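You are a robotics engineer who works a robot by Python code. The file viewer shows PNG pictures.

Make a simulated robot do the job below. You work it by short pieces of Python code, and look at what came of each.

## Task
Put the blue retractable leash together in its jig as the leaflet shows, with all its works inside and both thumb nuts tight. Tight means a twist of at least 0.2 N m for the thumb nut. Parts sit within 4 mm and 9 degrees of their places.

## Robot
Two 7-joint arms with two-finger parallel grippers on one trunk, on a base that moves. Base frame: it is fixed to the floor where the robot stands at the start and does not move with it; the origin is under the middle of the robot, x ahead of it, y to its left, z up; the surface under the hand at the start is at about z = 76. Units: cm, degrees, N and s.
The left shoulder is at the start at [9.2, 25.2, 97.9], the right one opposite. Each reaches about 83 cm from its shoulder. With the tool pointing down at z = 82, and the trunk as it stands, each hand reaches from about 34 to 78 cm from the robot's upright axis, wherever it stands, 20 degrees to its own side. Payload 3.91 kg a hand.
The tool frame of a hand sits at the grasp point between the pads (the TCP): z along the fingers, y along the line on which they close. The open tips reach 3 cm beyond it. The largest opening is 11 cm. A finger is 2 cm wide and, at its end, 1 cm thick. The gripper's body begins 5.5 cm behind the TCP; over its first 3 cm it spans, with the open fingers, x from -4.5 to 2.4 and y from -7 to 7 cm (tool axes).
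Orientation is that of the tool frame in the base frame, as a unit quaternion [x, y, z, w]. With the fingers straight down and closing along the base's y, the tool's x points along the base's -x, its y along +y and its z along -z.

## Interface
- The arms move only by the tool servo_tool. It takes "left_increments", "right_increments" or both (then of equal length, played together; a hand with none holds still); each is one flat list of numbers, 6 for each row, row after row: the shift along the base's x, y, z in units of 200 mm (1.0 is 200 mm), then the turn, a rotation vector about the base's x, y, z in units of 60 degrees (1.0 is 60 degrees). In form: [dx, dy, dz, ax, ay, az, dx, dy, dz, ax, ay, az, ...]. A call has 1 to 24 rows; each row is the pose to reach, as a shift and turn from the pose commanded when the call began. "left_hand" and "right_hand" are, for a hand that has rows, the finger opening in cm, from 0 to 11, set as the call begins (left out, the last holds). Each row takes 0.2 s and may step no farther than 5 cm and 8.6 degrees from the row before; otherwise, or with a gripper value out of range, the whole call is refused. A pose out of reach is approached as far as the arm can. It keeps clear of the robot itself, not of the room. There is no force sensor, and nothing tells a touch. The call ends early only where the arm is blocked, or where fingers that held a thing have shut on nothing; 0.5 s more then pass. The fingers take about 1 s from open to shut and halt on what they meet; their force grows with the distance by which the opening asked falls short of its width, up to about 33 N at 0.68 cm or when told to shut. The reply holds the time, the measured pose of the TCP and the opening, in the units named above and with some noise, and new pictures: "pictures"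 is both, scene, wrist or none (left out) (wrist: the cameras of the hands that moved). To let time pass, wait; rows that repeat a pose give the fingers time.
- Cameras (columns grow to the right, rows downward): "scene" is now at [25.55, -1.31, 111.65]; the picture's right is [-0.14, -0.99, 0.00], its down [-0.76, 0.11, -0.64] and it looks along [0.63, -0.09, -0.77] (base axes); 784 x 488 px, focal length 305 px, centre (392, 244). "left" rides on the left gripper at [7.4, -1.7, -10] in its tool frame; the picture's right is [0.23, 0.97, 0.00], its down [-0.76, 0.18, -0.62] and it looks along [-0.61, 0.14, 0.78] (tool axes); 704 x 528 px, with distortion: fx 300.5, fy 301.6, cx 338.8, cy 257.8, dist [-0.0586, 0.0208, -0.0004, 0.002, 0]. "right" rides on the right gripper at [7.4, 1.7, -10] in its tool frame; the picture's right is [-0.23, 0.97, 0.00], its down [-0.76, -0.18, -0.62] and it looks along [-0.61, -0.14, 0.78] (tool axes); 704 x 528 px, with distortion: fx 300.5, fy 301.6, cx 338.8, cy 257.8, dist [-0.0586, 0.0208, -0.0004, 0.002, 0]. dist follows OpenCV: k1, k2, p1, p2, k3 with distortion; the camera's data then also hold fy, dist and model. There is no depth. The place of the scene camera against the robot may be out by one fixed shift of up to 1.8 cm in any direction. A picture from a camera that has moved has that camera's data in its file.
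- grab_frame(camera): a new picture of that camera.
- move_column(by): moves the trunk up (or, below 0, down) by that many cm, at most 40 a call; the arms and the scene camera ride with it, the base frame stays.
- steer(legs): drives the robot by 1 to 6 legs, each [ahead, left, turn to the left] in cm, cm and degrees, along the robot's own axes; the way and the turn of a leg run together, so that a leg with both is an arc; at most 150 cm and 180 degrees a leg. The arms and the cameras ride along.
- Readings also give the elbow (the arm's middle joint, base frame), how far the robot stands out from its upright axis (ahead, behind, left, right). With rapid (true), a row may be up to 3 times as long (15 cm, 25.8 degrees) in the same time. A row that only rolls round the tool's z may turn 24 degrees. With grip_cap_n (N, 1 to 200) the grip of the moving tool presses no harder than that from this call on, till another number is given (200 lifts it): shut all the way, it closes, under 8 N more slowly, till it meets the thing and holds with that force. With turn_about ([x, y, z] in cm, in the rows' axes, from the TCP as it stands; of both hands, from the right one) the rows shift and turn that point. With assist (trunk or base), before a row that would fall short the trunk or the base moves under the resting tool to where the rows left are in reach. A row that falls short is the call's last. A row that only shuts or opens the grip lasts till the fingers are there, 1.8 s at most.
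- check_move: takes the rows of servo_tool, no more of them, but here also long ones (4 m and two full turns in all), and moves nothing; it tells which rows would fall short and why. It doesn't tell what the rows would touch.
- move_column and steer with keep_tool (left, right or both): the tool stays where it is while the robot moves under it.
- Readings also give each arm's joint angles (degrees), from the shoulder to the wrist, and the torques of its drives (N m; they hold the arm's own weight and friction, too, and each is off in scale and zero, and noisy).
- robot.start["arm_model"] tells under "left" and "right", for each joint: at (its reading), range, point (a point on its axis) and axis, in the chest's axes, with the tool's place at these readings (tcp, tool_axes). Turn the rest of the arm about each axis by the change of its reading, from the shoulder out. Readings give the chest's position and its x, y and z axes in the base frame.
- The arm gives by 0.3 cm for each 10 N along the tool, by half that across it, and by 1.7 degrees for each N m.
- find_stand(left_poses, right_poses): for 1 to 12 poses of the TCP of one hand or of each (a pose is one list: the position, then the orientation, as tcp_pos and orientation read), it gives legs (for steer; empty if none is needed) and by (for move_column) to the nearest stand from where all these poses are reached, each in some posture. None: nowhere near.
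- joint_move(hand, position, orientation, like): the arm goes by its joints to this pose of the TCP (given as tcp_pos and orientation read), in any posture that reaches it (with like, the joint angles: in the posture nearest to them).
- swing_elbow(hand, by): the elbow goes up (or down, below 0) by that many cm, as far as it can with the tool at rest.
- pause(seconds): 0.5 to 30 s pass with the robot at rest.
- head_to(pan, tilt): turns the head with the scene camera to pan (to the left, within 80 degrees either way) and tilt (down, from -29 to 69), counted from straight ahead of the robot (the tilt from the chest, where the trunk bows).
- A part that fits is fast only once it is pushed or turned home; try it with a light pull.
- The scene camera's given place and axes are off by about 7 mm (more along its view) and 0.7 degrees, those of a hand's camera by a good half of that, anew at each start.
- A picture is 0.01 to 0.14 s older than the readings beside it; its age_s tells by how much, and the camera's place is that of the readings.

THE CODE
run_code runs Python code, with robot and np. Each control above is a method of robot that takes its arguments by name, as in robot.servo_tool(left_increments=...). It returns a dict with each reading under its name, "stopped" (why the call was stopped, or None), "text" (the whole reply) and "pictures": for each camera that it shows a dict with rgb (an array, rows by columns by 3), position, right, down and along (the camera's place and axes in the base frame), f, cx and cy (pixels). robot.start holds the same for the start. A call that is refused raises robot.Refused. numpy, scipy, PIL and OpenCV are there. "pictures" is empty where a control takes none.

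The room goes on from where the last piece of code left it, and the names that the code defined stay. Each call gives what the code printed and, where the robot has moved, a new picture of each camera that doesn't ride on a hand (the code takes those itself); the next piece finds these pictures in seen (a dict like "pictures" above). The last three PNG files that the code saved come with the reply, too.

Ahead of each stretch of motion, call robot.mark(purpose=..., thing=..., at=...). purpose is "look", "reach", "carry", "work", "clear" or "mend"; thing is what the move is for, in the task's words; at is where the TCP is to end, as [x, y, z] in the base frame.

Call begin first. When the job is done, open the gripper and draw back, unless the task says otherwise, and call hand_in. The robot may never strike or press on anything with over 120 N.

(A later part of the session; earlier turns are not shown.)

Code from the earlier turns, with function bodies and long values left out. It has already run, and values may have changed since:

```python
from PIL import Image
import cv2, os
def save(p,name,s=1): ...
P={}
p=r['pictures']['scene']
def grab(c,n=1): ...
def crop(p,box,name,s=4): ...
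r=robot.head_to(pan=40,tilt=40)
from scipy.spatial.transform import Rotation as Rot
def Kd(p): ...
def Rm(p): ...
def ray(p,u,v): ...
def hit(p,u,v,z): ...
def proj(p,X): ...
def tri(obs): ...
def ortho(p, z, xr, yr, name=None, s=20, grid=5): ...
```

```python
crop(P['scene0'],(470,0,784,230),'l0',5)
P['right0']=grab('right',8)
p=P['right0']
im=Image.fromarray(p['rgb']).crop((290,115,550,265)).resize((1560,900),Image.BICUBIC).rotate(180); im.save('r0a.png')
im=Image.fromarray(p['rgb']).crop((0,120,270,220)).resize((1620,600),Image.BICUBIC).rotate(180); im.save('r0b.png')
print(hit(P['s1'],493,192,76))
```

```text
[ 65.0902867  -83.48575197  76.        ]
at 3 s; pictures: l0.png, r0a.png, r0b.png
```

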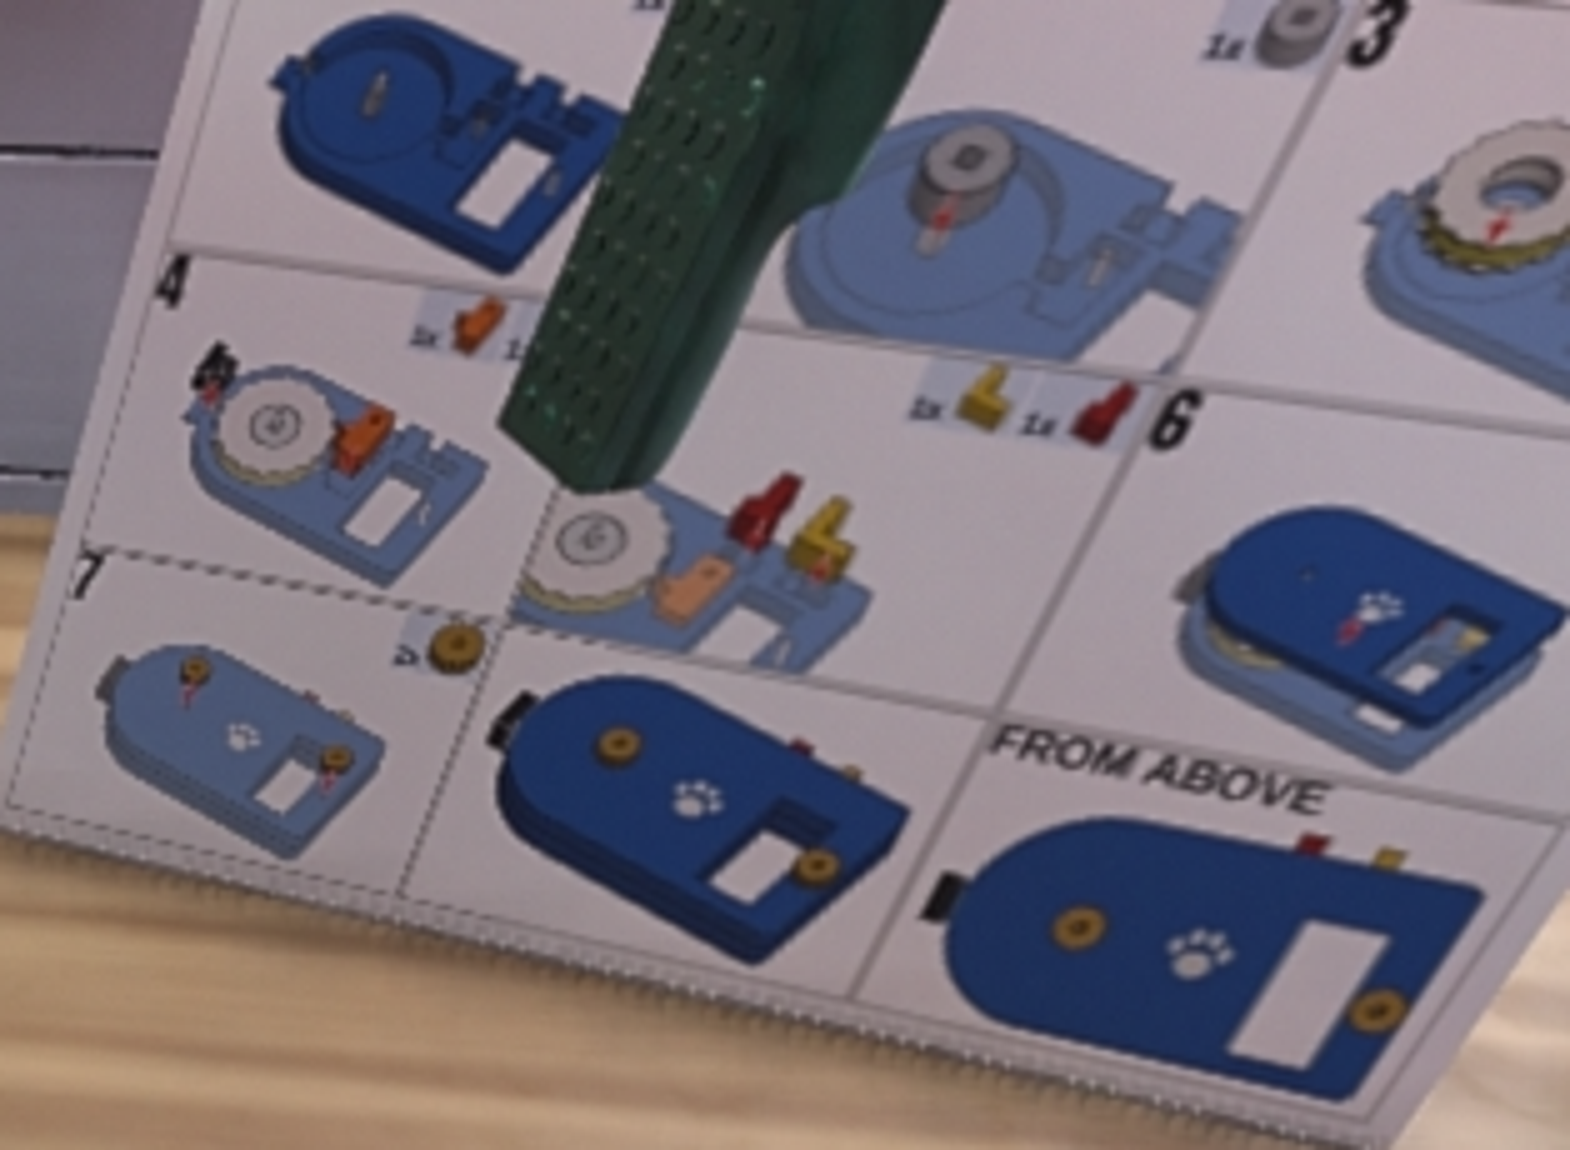

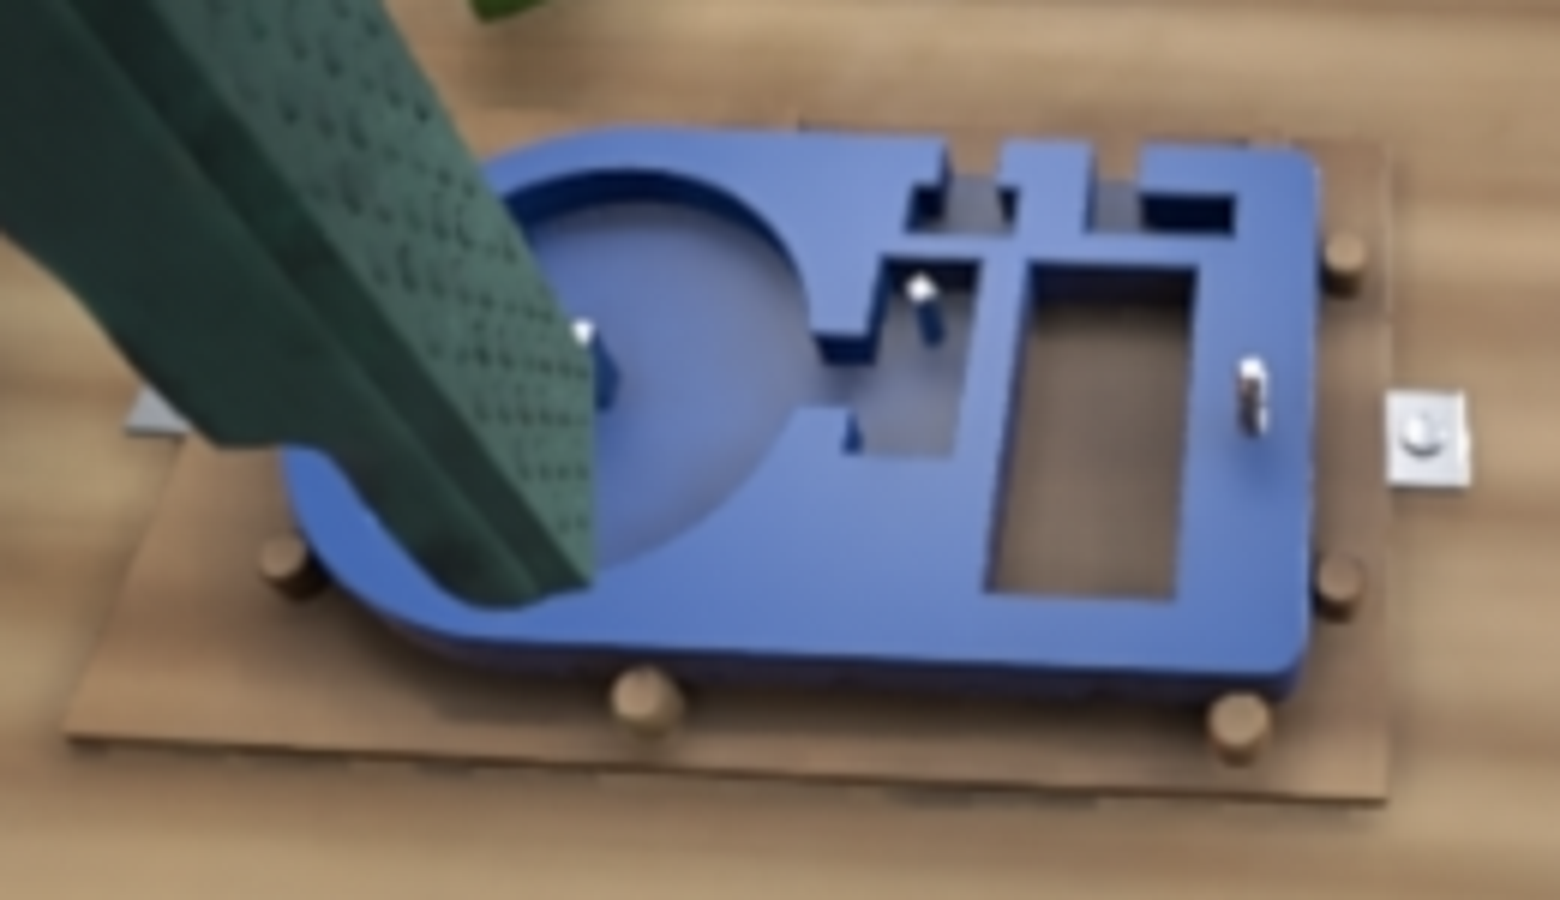

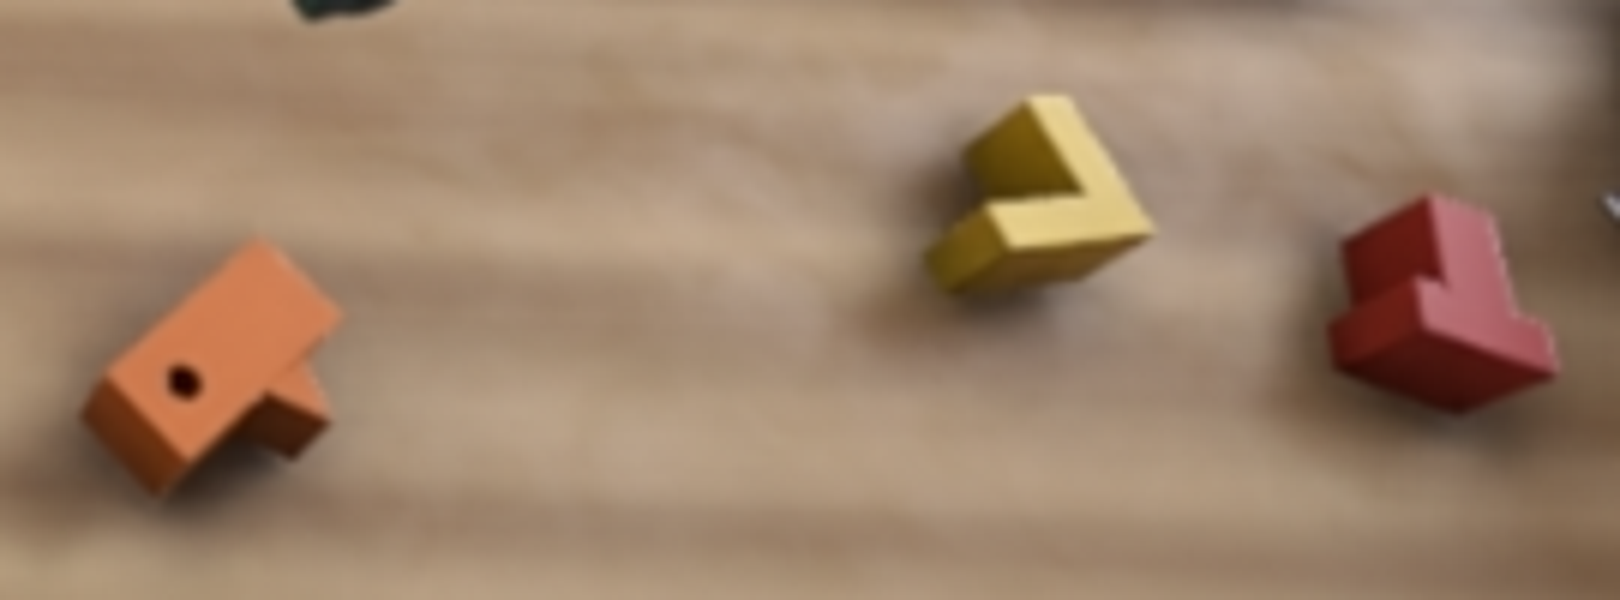

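```python
a=hit(P['scene0'],0,264.5,76);b=hit(P['scene0'],783,348.5,76);print(a,b,np.degrees(np.arctan2(-(a-b)[0],(a-b)[1])))
print(hit(P['s1'],496,248,76),hit(P['s1'],283,273,76))
robot.mark(purpose="reach",thing="leash parts",at=[52.3,-4.8,104.6])
r=robot.steer(legs=[[11.9,16.4,-15]])
print(r['text']);S=r
P['s3']=grab('scene',6);P['l3']=grab('left',6);P['r3']=grab('right',6)
save(P['s3'],'s3',2);save(P['l3'],'l3',2);save(P['r3'],'r3',2)
```

```text
[58.84142963 50.80981415 76.        ] [ 32.38162062 -48.925266    76.        ] -14.85833623297023
[ 49.05956196 -59.73197282  76.        ] [ 72.03737176 -21.92157607  76.        ]
time_s: 5.7
left_tcp_pos: [56.91, 30.93, 101.08]
left_orientation: [0.129, 0.992, 0.0, 0.0]
left_grip_width: 11.0
left_joint angles: [19.8, 127.7, 47.5, 122.8, -46.7, 89.2, -126.1]
left_joint torques: [9.6, 6.2, 5.13, -4.14, -0.02, 0.03, -0.05]
left_elbow: [43.73, 58.4, 118.26]
right_tcp_pos: [52.36, -5.04, 104.55]
right_orientation: [0.129, 0.992, -0.001, 0.0]
right_grip_width: 11.02
right_joint angles: [146.0, 24.3, -66.4, 102.5, -63.7, 115.2, -92.0]
right_joint torques: [17.36, 1.81, 5.62, -2.45, 0.2, 0.16, 0.08]
right_elbow: [41.57, -30.47, 109.47]
trunk travel left (down, up): [-23.7, 27.7]
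robot x, y, heading: [14.31, 14.58, -14.8]
stands out: [47.9, 32.2, 57.9, 43.4]
chest position: [21.21, 12.84, 99.05]
chest axes: [[0.7733, -0.2042, -0.6002], [0.2552, 0.9669, -0.0002], [0.5803, -0.153, 0.7999]]
head pan, tilt: [33.1, 39.5]
at 6 s; pictures: scene, s3.png, l3.png, r3.png
```

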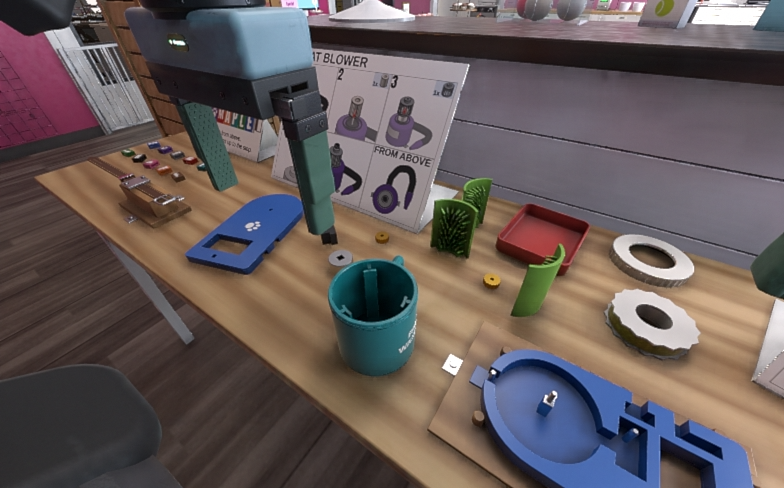

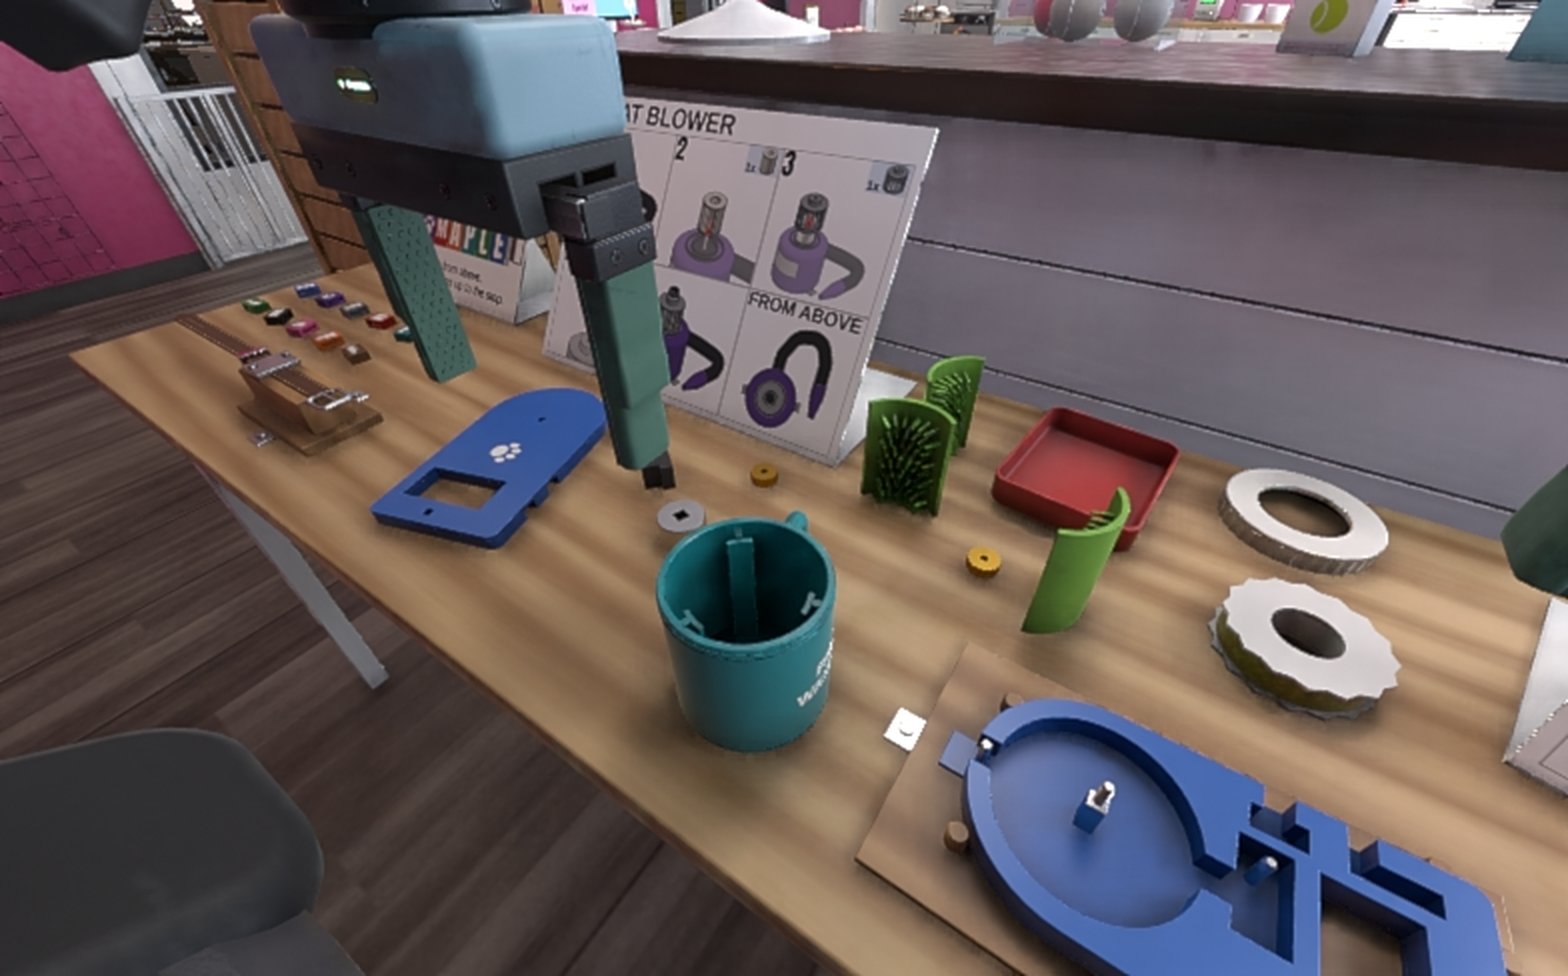

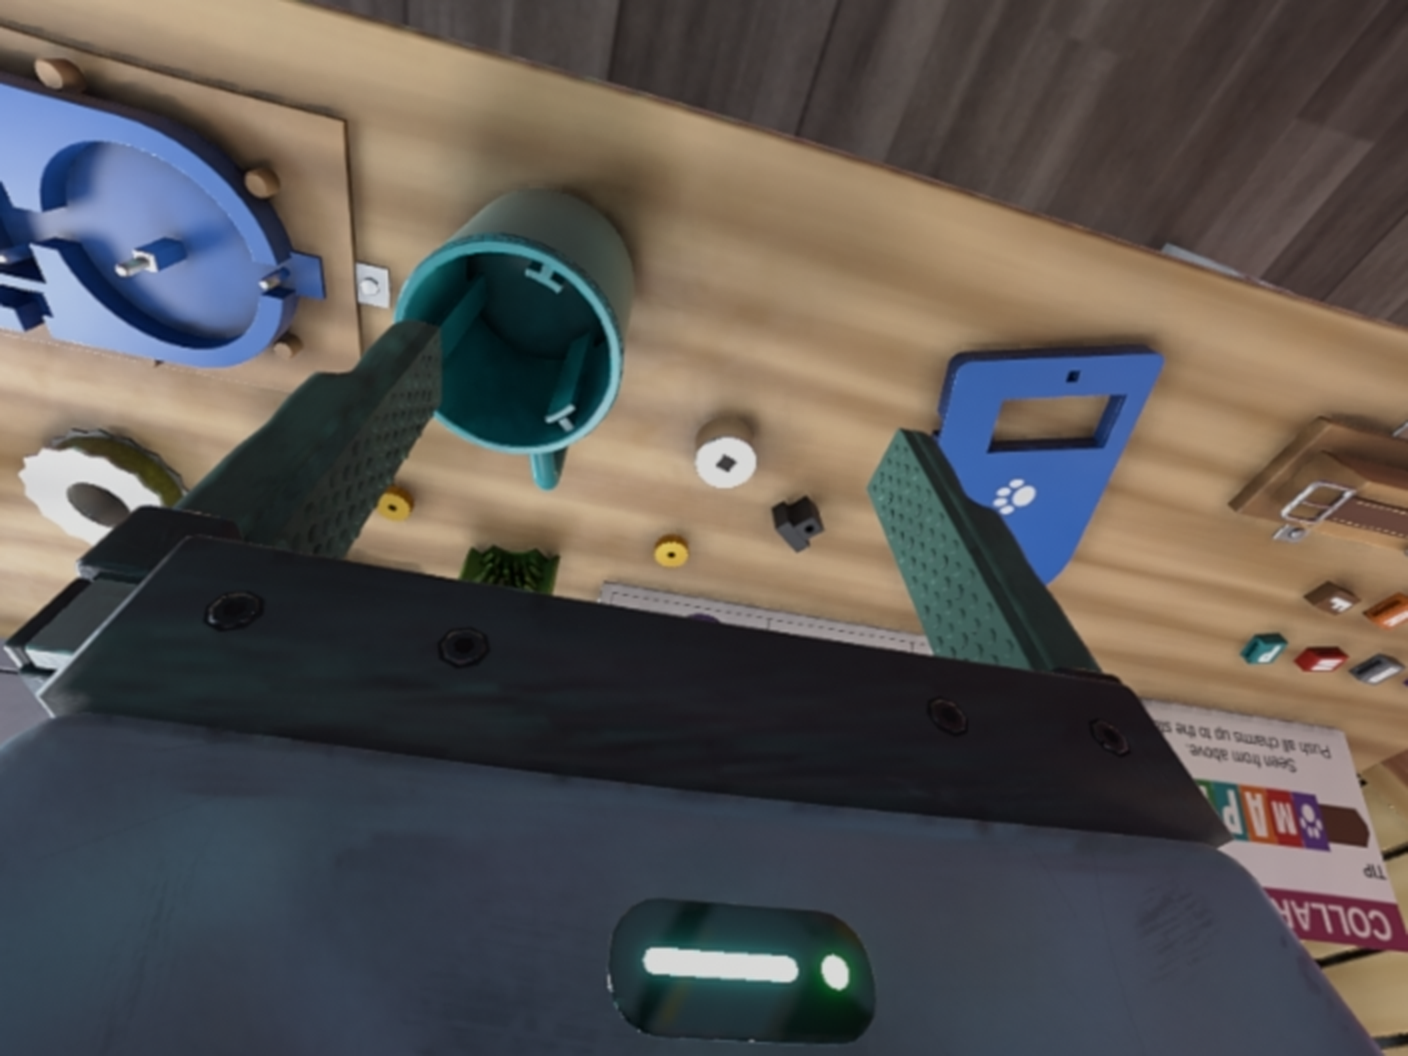

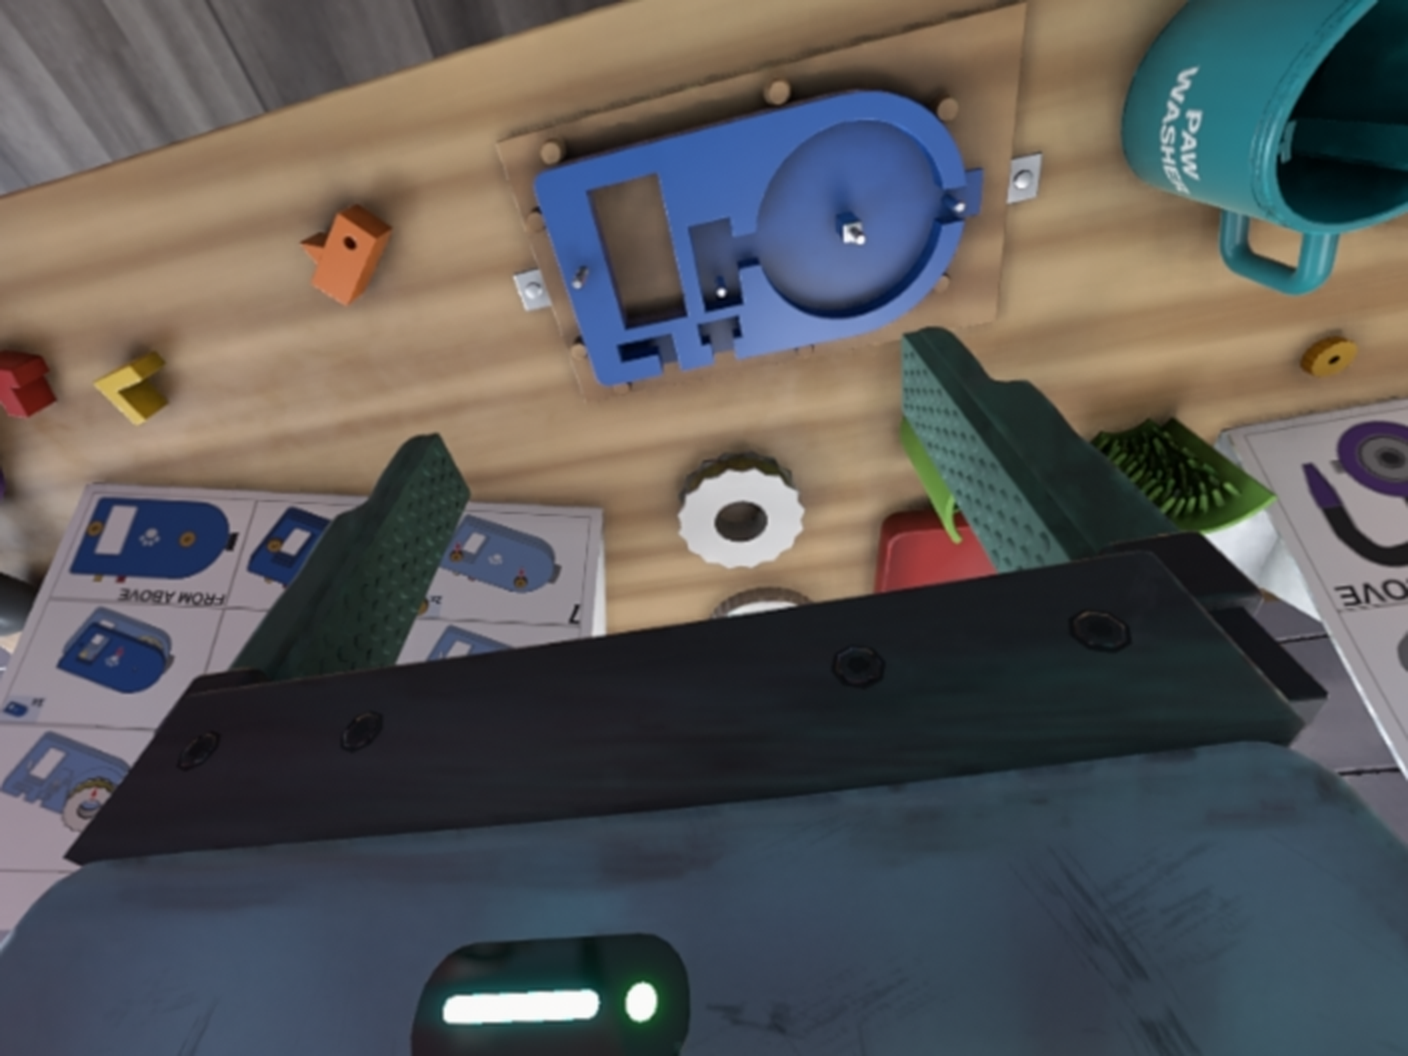

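```python
def zoom(p,box,name,s=8,step=10,pts=None,lines=None,gamma=1.0):
    x0,y0,x1,y1=[int(b) for b in box]
    M=np.array([[1/s,0,x0],[0,1/s,y0]],float)
    im=cv2.warpAffine(p['rgb'],M,((x1-x0)*s,(y1-y0)*s),flags=cv2.INTER_CUBIC|cv2.WARP_INVERSE_MAP)
    if gamma!=1: im=(255*(im/255.)**gamma).astype(np.uint8)
    if step:
        for u in range(int(np.ceil(x0/step)*step),x1,step):
            cv2.line(im,((u-x0)*s,0),((u-x0)*s,8),(255,255,0),1);cv2.putText(im,str(u),((u-x0)*s-12,20),0,0.4,(255,255,0),1)
        for v in range(int(np.ceil(y0/step)*step),y1,step):
            cv2.line(im,(0,(v-y0)*s),(8,(v-y0)*s),(255,255,0),1);cv2.putText(im,str(v),(10,(v-y0)*s+4),0,0.4,(255,255,0),1)
    if pts is not None:
        for u,v in pts:
            cv2.circle(im,(int(round((u-x0)*s)),int(round((v-y0)*s))),3,(255,0,0),-1)
    if lines is not None:
        for L in lines:
            col=(255,60,60)
            if isinstance(L,tuple): L,col=L
            uv=proj(p,L)
            if (uv<-5e3).any(): continue
            cv2.polylines(im,[np.round((uv-[x0,y0])*s*16).astype(np.int32)],False,col,1,cv2.LINE_AA,4)
    if name: Image.fromarray(im).save(name+'.png')
    return im
zoom(P['r3'],(260,35,500,205),'z1',6)
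zoom(P['s3'],(460,330,770,488),'z2',5)
zoom(P['l3'],(0,30,210,200),'z3',7)
```

```text
at 6 s; pictures: z1.png, z2.png, z3.png
```

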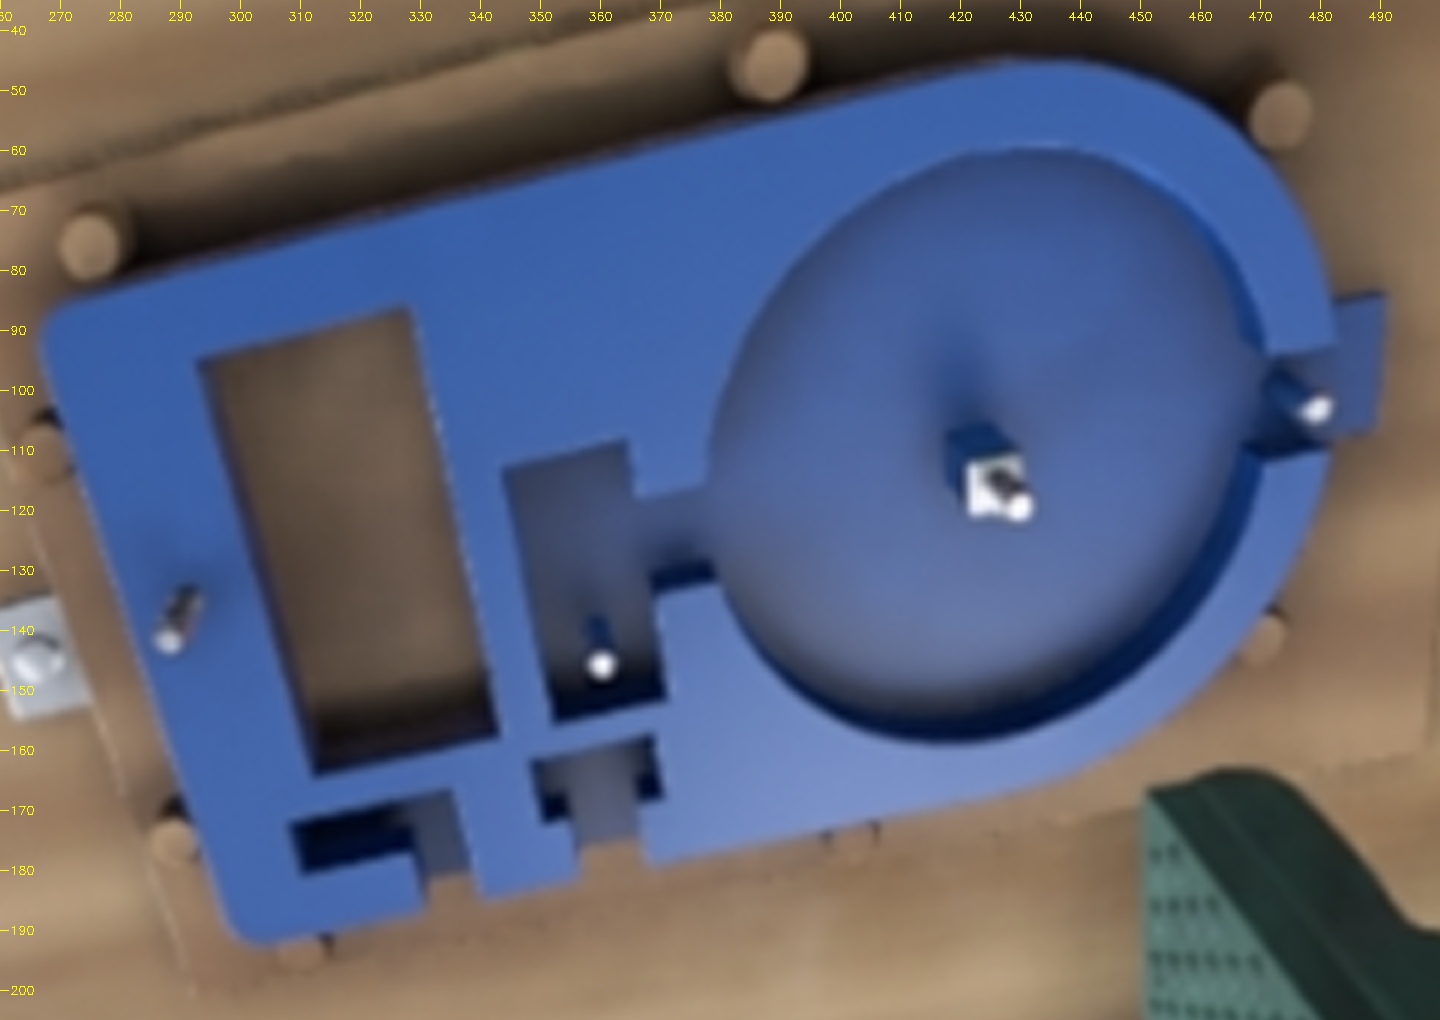

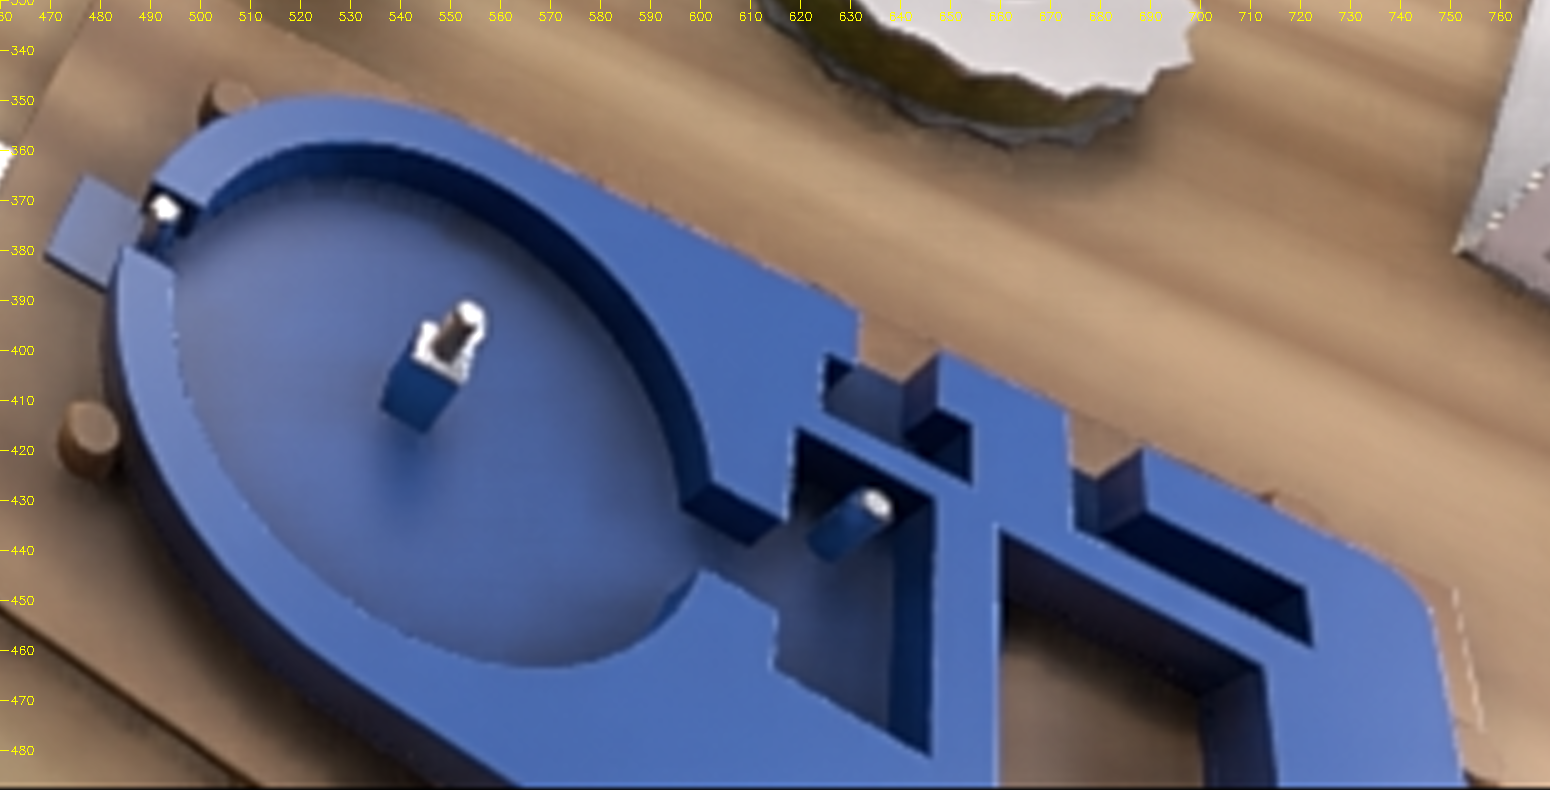

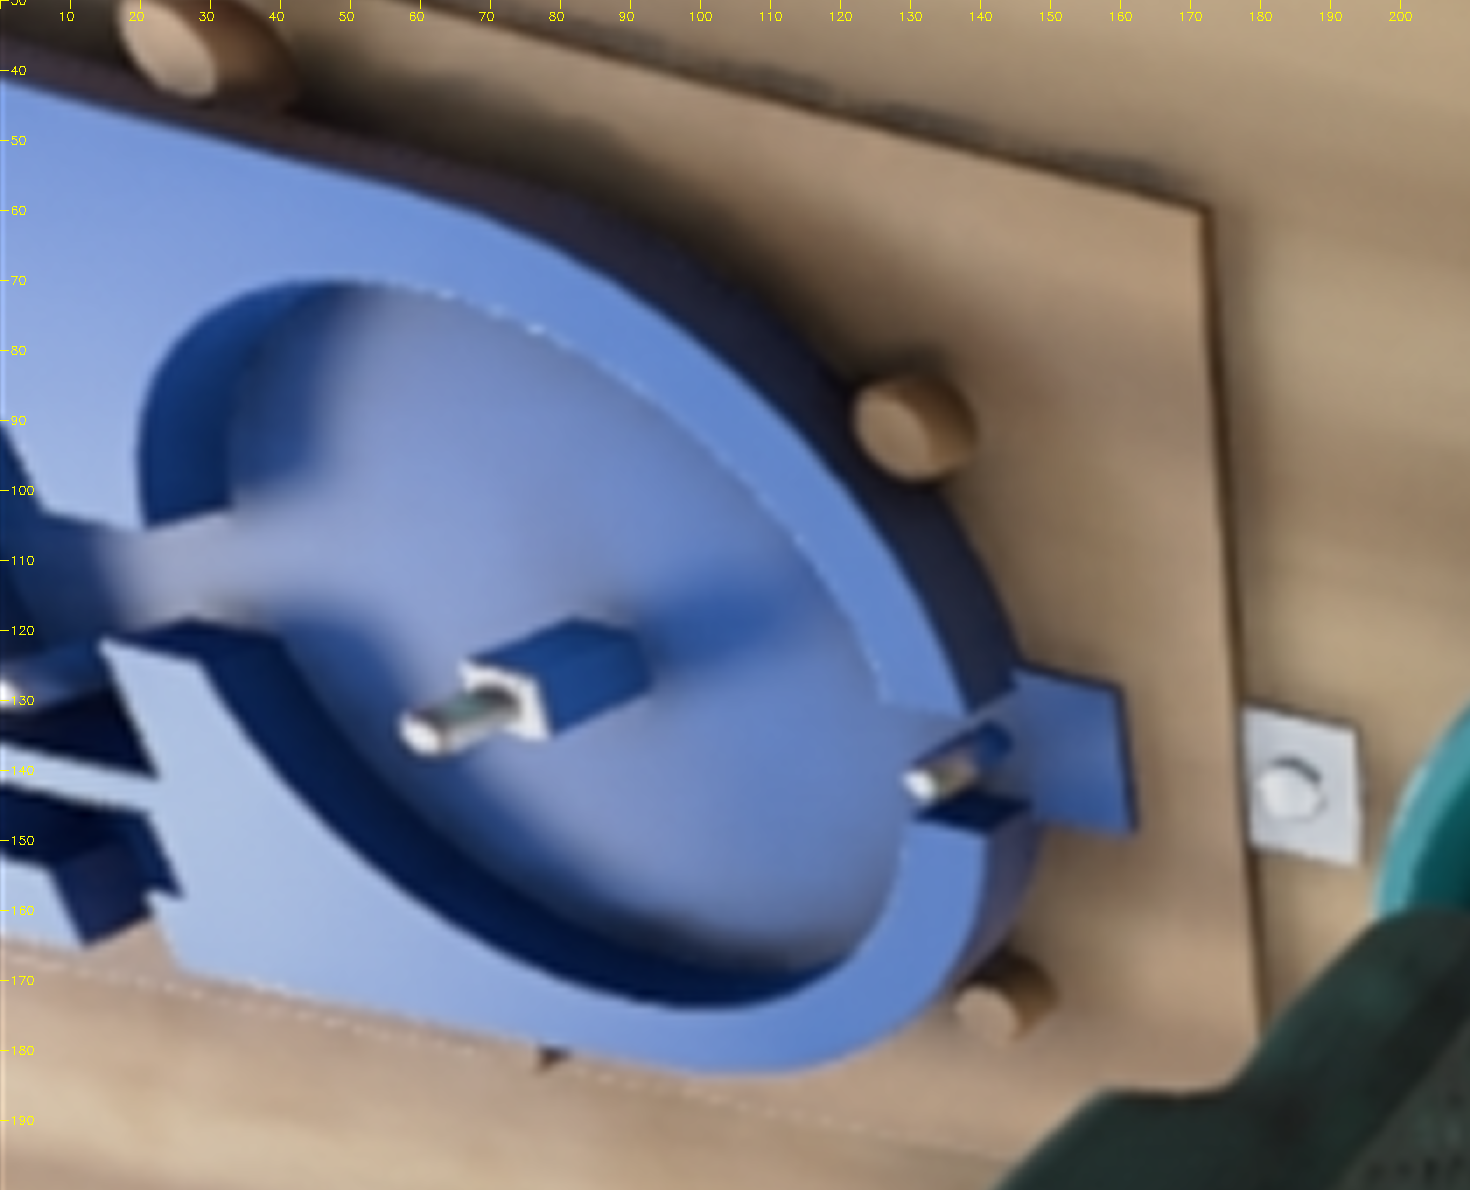

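```python
Z1=lambda x,y:(P['r3'],260+x/6,35+y/6)
Z2=lambda x,y:(P['s3'],460+x/5,330+y/5)
Z3=lambda x,y:(P['l3'],x/7,30+y/7)
pts={'stud1':[Z1(1019,507),Z2(466,315),Z3(422,735)],'gpin':[Z1(1317,408),Z2(163,207),Z3(920,785)],
'ppin':[Z1(601,665),Z2(874,503),Z3(2,693)],'pp1':[Z1(667,700),Z2(796,426),Z3(161,781)],'pp2':[Z1(553,725),Z2(934,496)],
'gap':[Z1(653,596),Z2(785,519),Z3(100,639)],'T1':[Z1(664,798),Z2(825,352),Z3(185,899)],'L1':[Z1(289,823),Z2(1314,650)],'h1':[Z1(313,778),Z2(1265,664)],
'floor':[Z2(749,548),Z3(191,618)],'tab':[Z1(1387,291),Z2(46,256),Z3(1116,687)]}
for k,o in pts.items():
    X,e=tri(o);print(k,X.round(2),e)
    if len(o)==3: X,e=tri([o[0],o[2]]);print('    hands',X.round(2),e)
for k,h,St in [('left0','left',robot.start),('l3','left',S),('right0','right',robot.start),('r3','right',S)]:
    p=P[k];R=Rot.from_quat(St[h+'_orientation']).as_matrix()
    print(k,(R.T@(p['position']-np.array(St[h+'_tcp_pos']))).round(2),(Rm(p)@R).round(4).tolist())
def fing(St,h,w=None):
    R=Rot.from_quat(St[h+'_orientation']).as_matrix();t=np.array(St[h+'_tcp_pos']);w=St[h+'_grip_width'] if w is None else w
    return [np.array([[1,s*w/2,-3],[1,s*w/2,3],[-1,s*w/2,3],[-1,s*w/2,-3]])@R.T+t for s in(1,-1)]
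zoom(P['l3'],(130,140,530,340),'z1',4,20,lines=fing(S,'left'),gamma=.7)
zoom(P['r3'],(150,140,550,340),'z2',4,20,lines=fing(S,'right'),gamma=.7)
```

```text
stud1 [57.36  3.18 81.97] [array([1.9, 0.9]), array([-3.6,  9.6]), array([-3. ,  8.6])]
    hands [57.11  3.16 81.23] [array([-0.9, -3.2]), array([0.8, 3.6])]
gpin [58.9   8.74 80.06] [array([2.6, 1.1]), array([-2.9,  9. ]), array([-2.4,  7.9])]
    hands [58.63  8.74 79.3 ] [array([-0.6, -2.8]), array([0.4, 3. ])]
ppin [57.05 -4.57 80.14] [array([1. , 0.9]), array([-5.1,  9.7]), array([-4.2,  8.4])]
    hands [56.83 -4.66 79.25] [array([-1., -3.]), array([1.2, 3.7])]
pp1 [58.49 -3.77 79.53] [array([1.1, 1.1]), array([-4.9,  9.4]), array([-4.1,  7.9])]
    hands [58.28 -3.85 78.64] [array([-0.9, -2.8]), array([0.9, 3.3])]
pp2 [57.38 -5.57 81.72] [array([2.9, 2.4]), array([2.7, 5.1])]
gap [56.51 -3.19 79.54] [array([1. , 0.8]), array([-4.9,  9.7]), array([-3.8,  8.5])]
    hands [56.27 -3.25 78.68] [array([-1. , -3.1]), array([1.2, 3.8])]
T1 [60.26 -4.63 79.61] [array([1.1, 1.1]), array([-4.8,  9.2]), array([-4.2,  7.7])]
    hands [60.09 -4.74 78.68] [array([-0.9, -2.7]), array([0.7, 3.1])]
L1 [ 56.44 -10.74  82.29] [array([2.3, 1.8]), array([3.1, 4.6])]
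h1 [55.95 -9.9  82.22] [array([2.5, 1.9]), array([3.2, 4.9])]
floor [56.56 -3.05 78.14] [array([-5.7,  7.8]), array([-3.6,  8.4])]
tab [58.26 10.94 77.77] [array([2. , 0.4]), array([-3.3,  8. ]), array([-2.3,  8. ])]
    hands [57.99 11.   77.04] [array([-0.6, -3.4]), array([0.4, 3.4])]
left0 [  7.34  -1.56 -10.12] [[0.2278, 0.9737, -0.0002], [-0.7611, 0.1779, -0.6239], [-0.6074, 0.1422, 0.7816]]
l3 [ 7.35 -1.77 -9.93] [[0.227, 0.9739, -0.0006], [-0.7622, 0.1772, -0.6226], [-0.6063, 0.1418, 0.7825]]
right0 [ 7.35  1.48 -9.98] [[-0.2284, 0.9735, 0.0001], [-0.7613, -0.1785, -0.6234], [-0.6069, -0.1425, 0.7819]]
r3 [  7.18   1.74 -10.02] [[-0.2259, 0.9742, -0.0013], [-0.7621, -0.1775, -0.6228], [-0.6068, -0.1396, 0.7824]]
at 6 s; pictures: z1.png, z2.png
```

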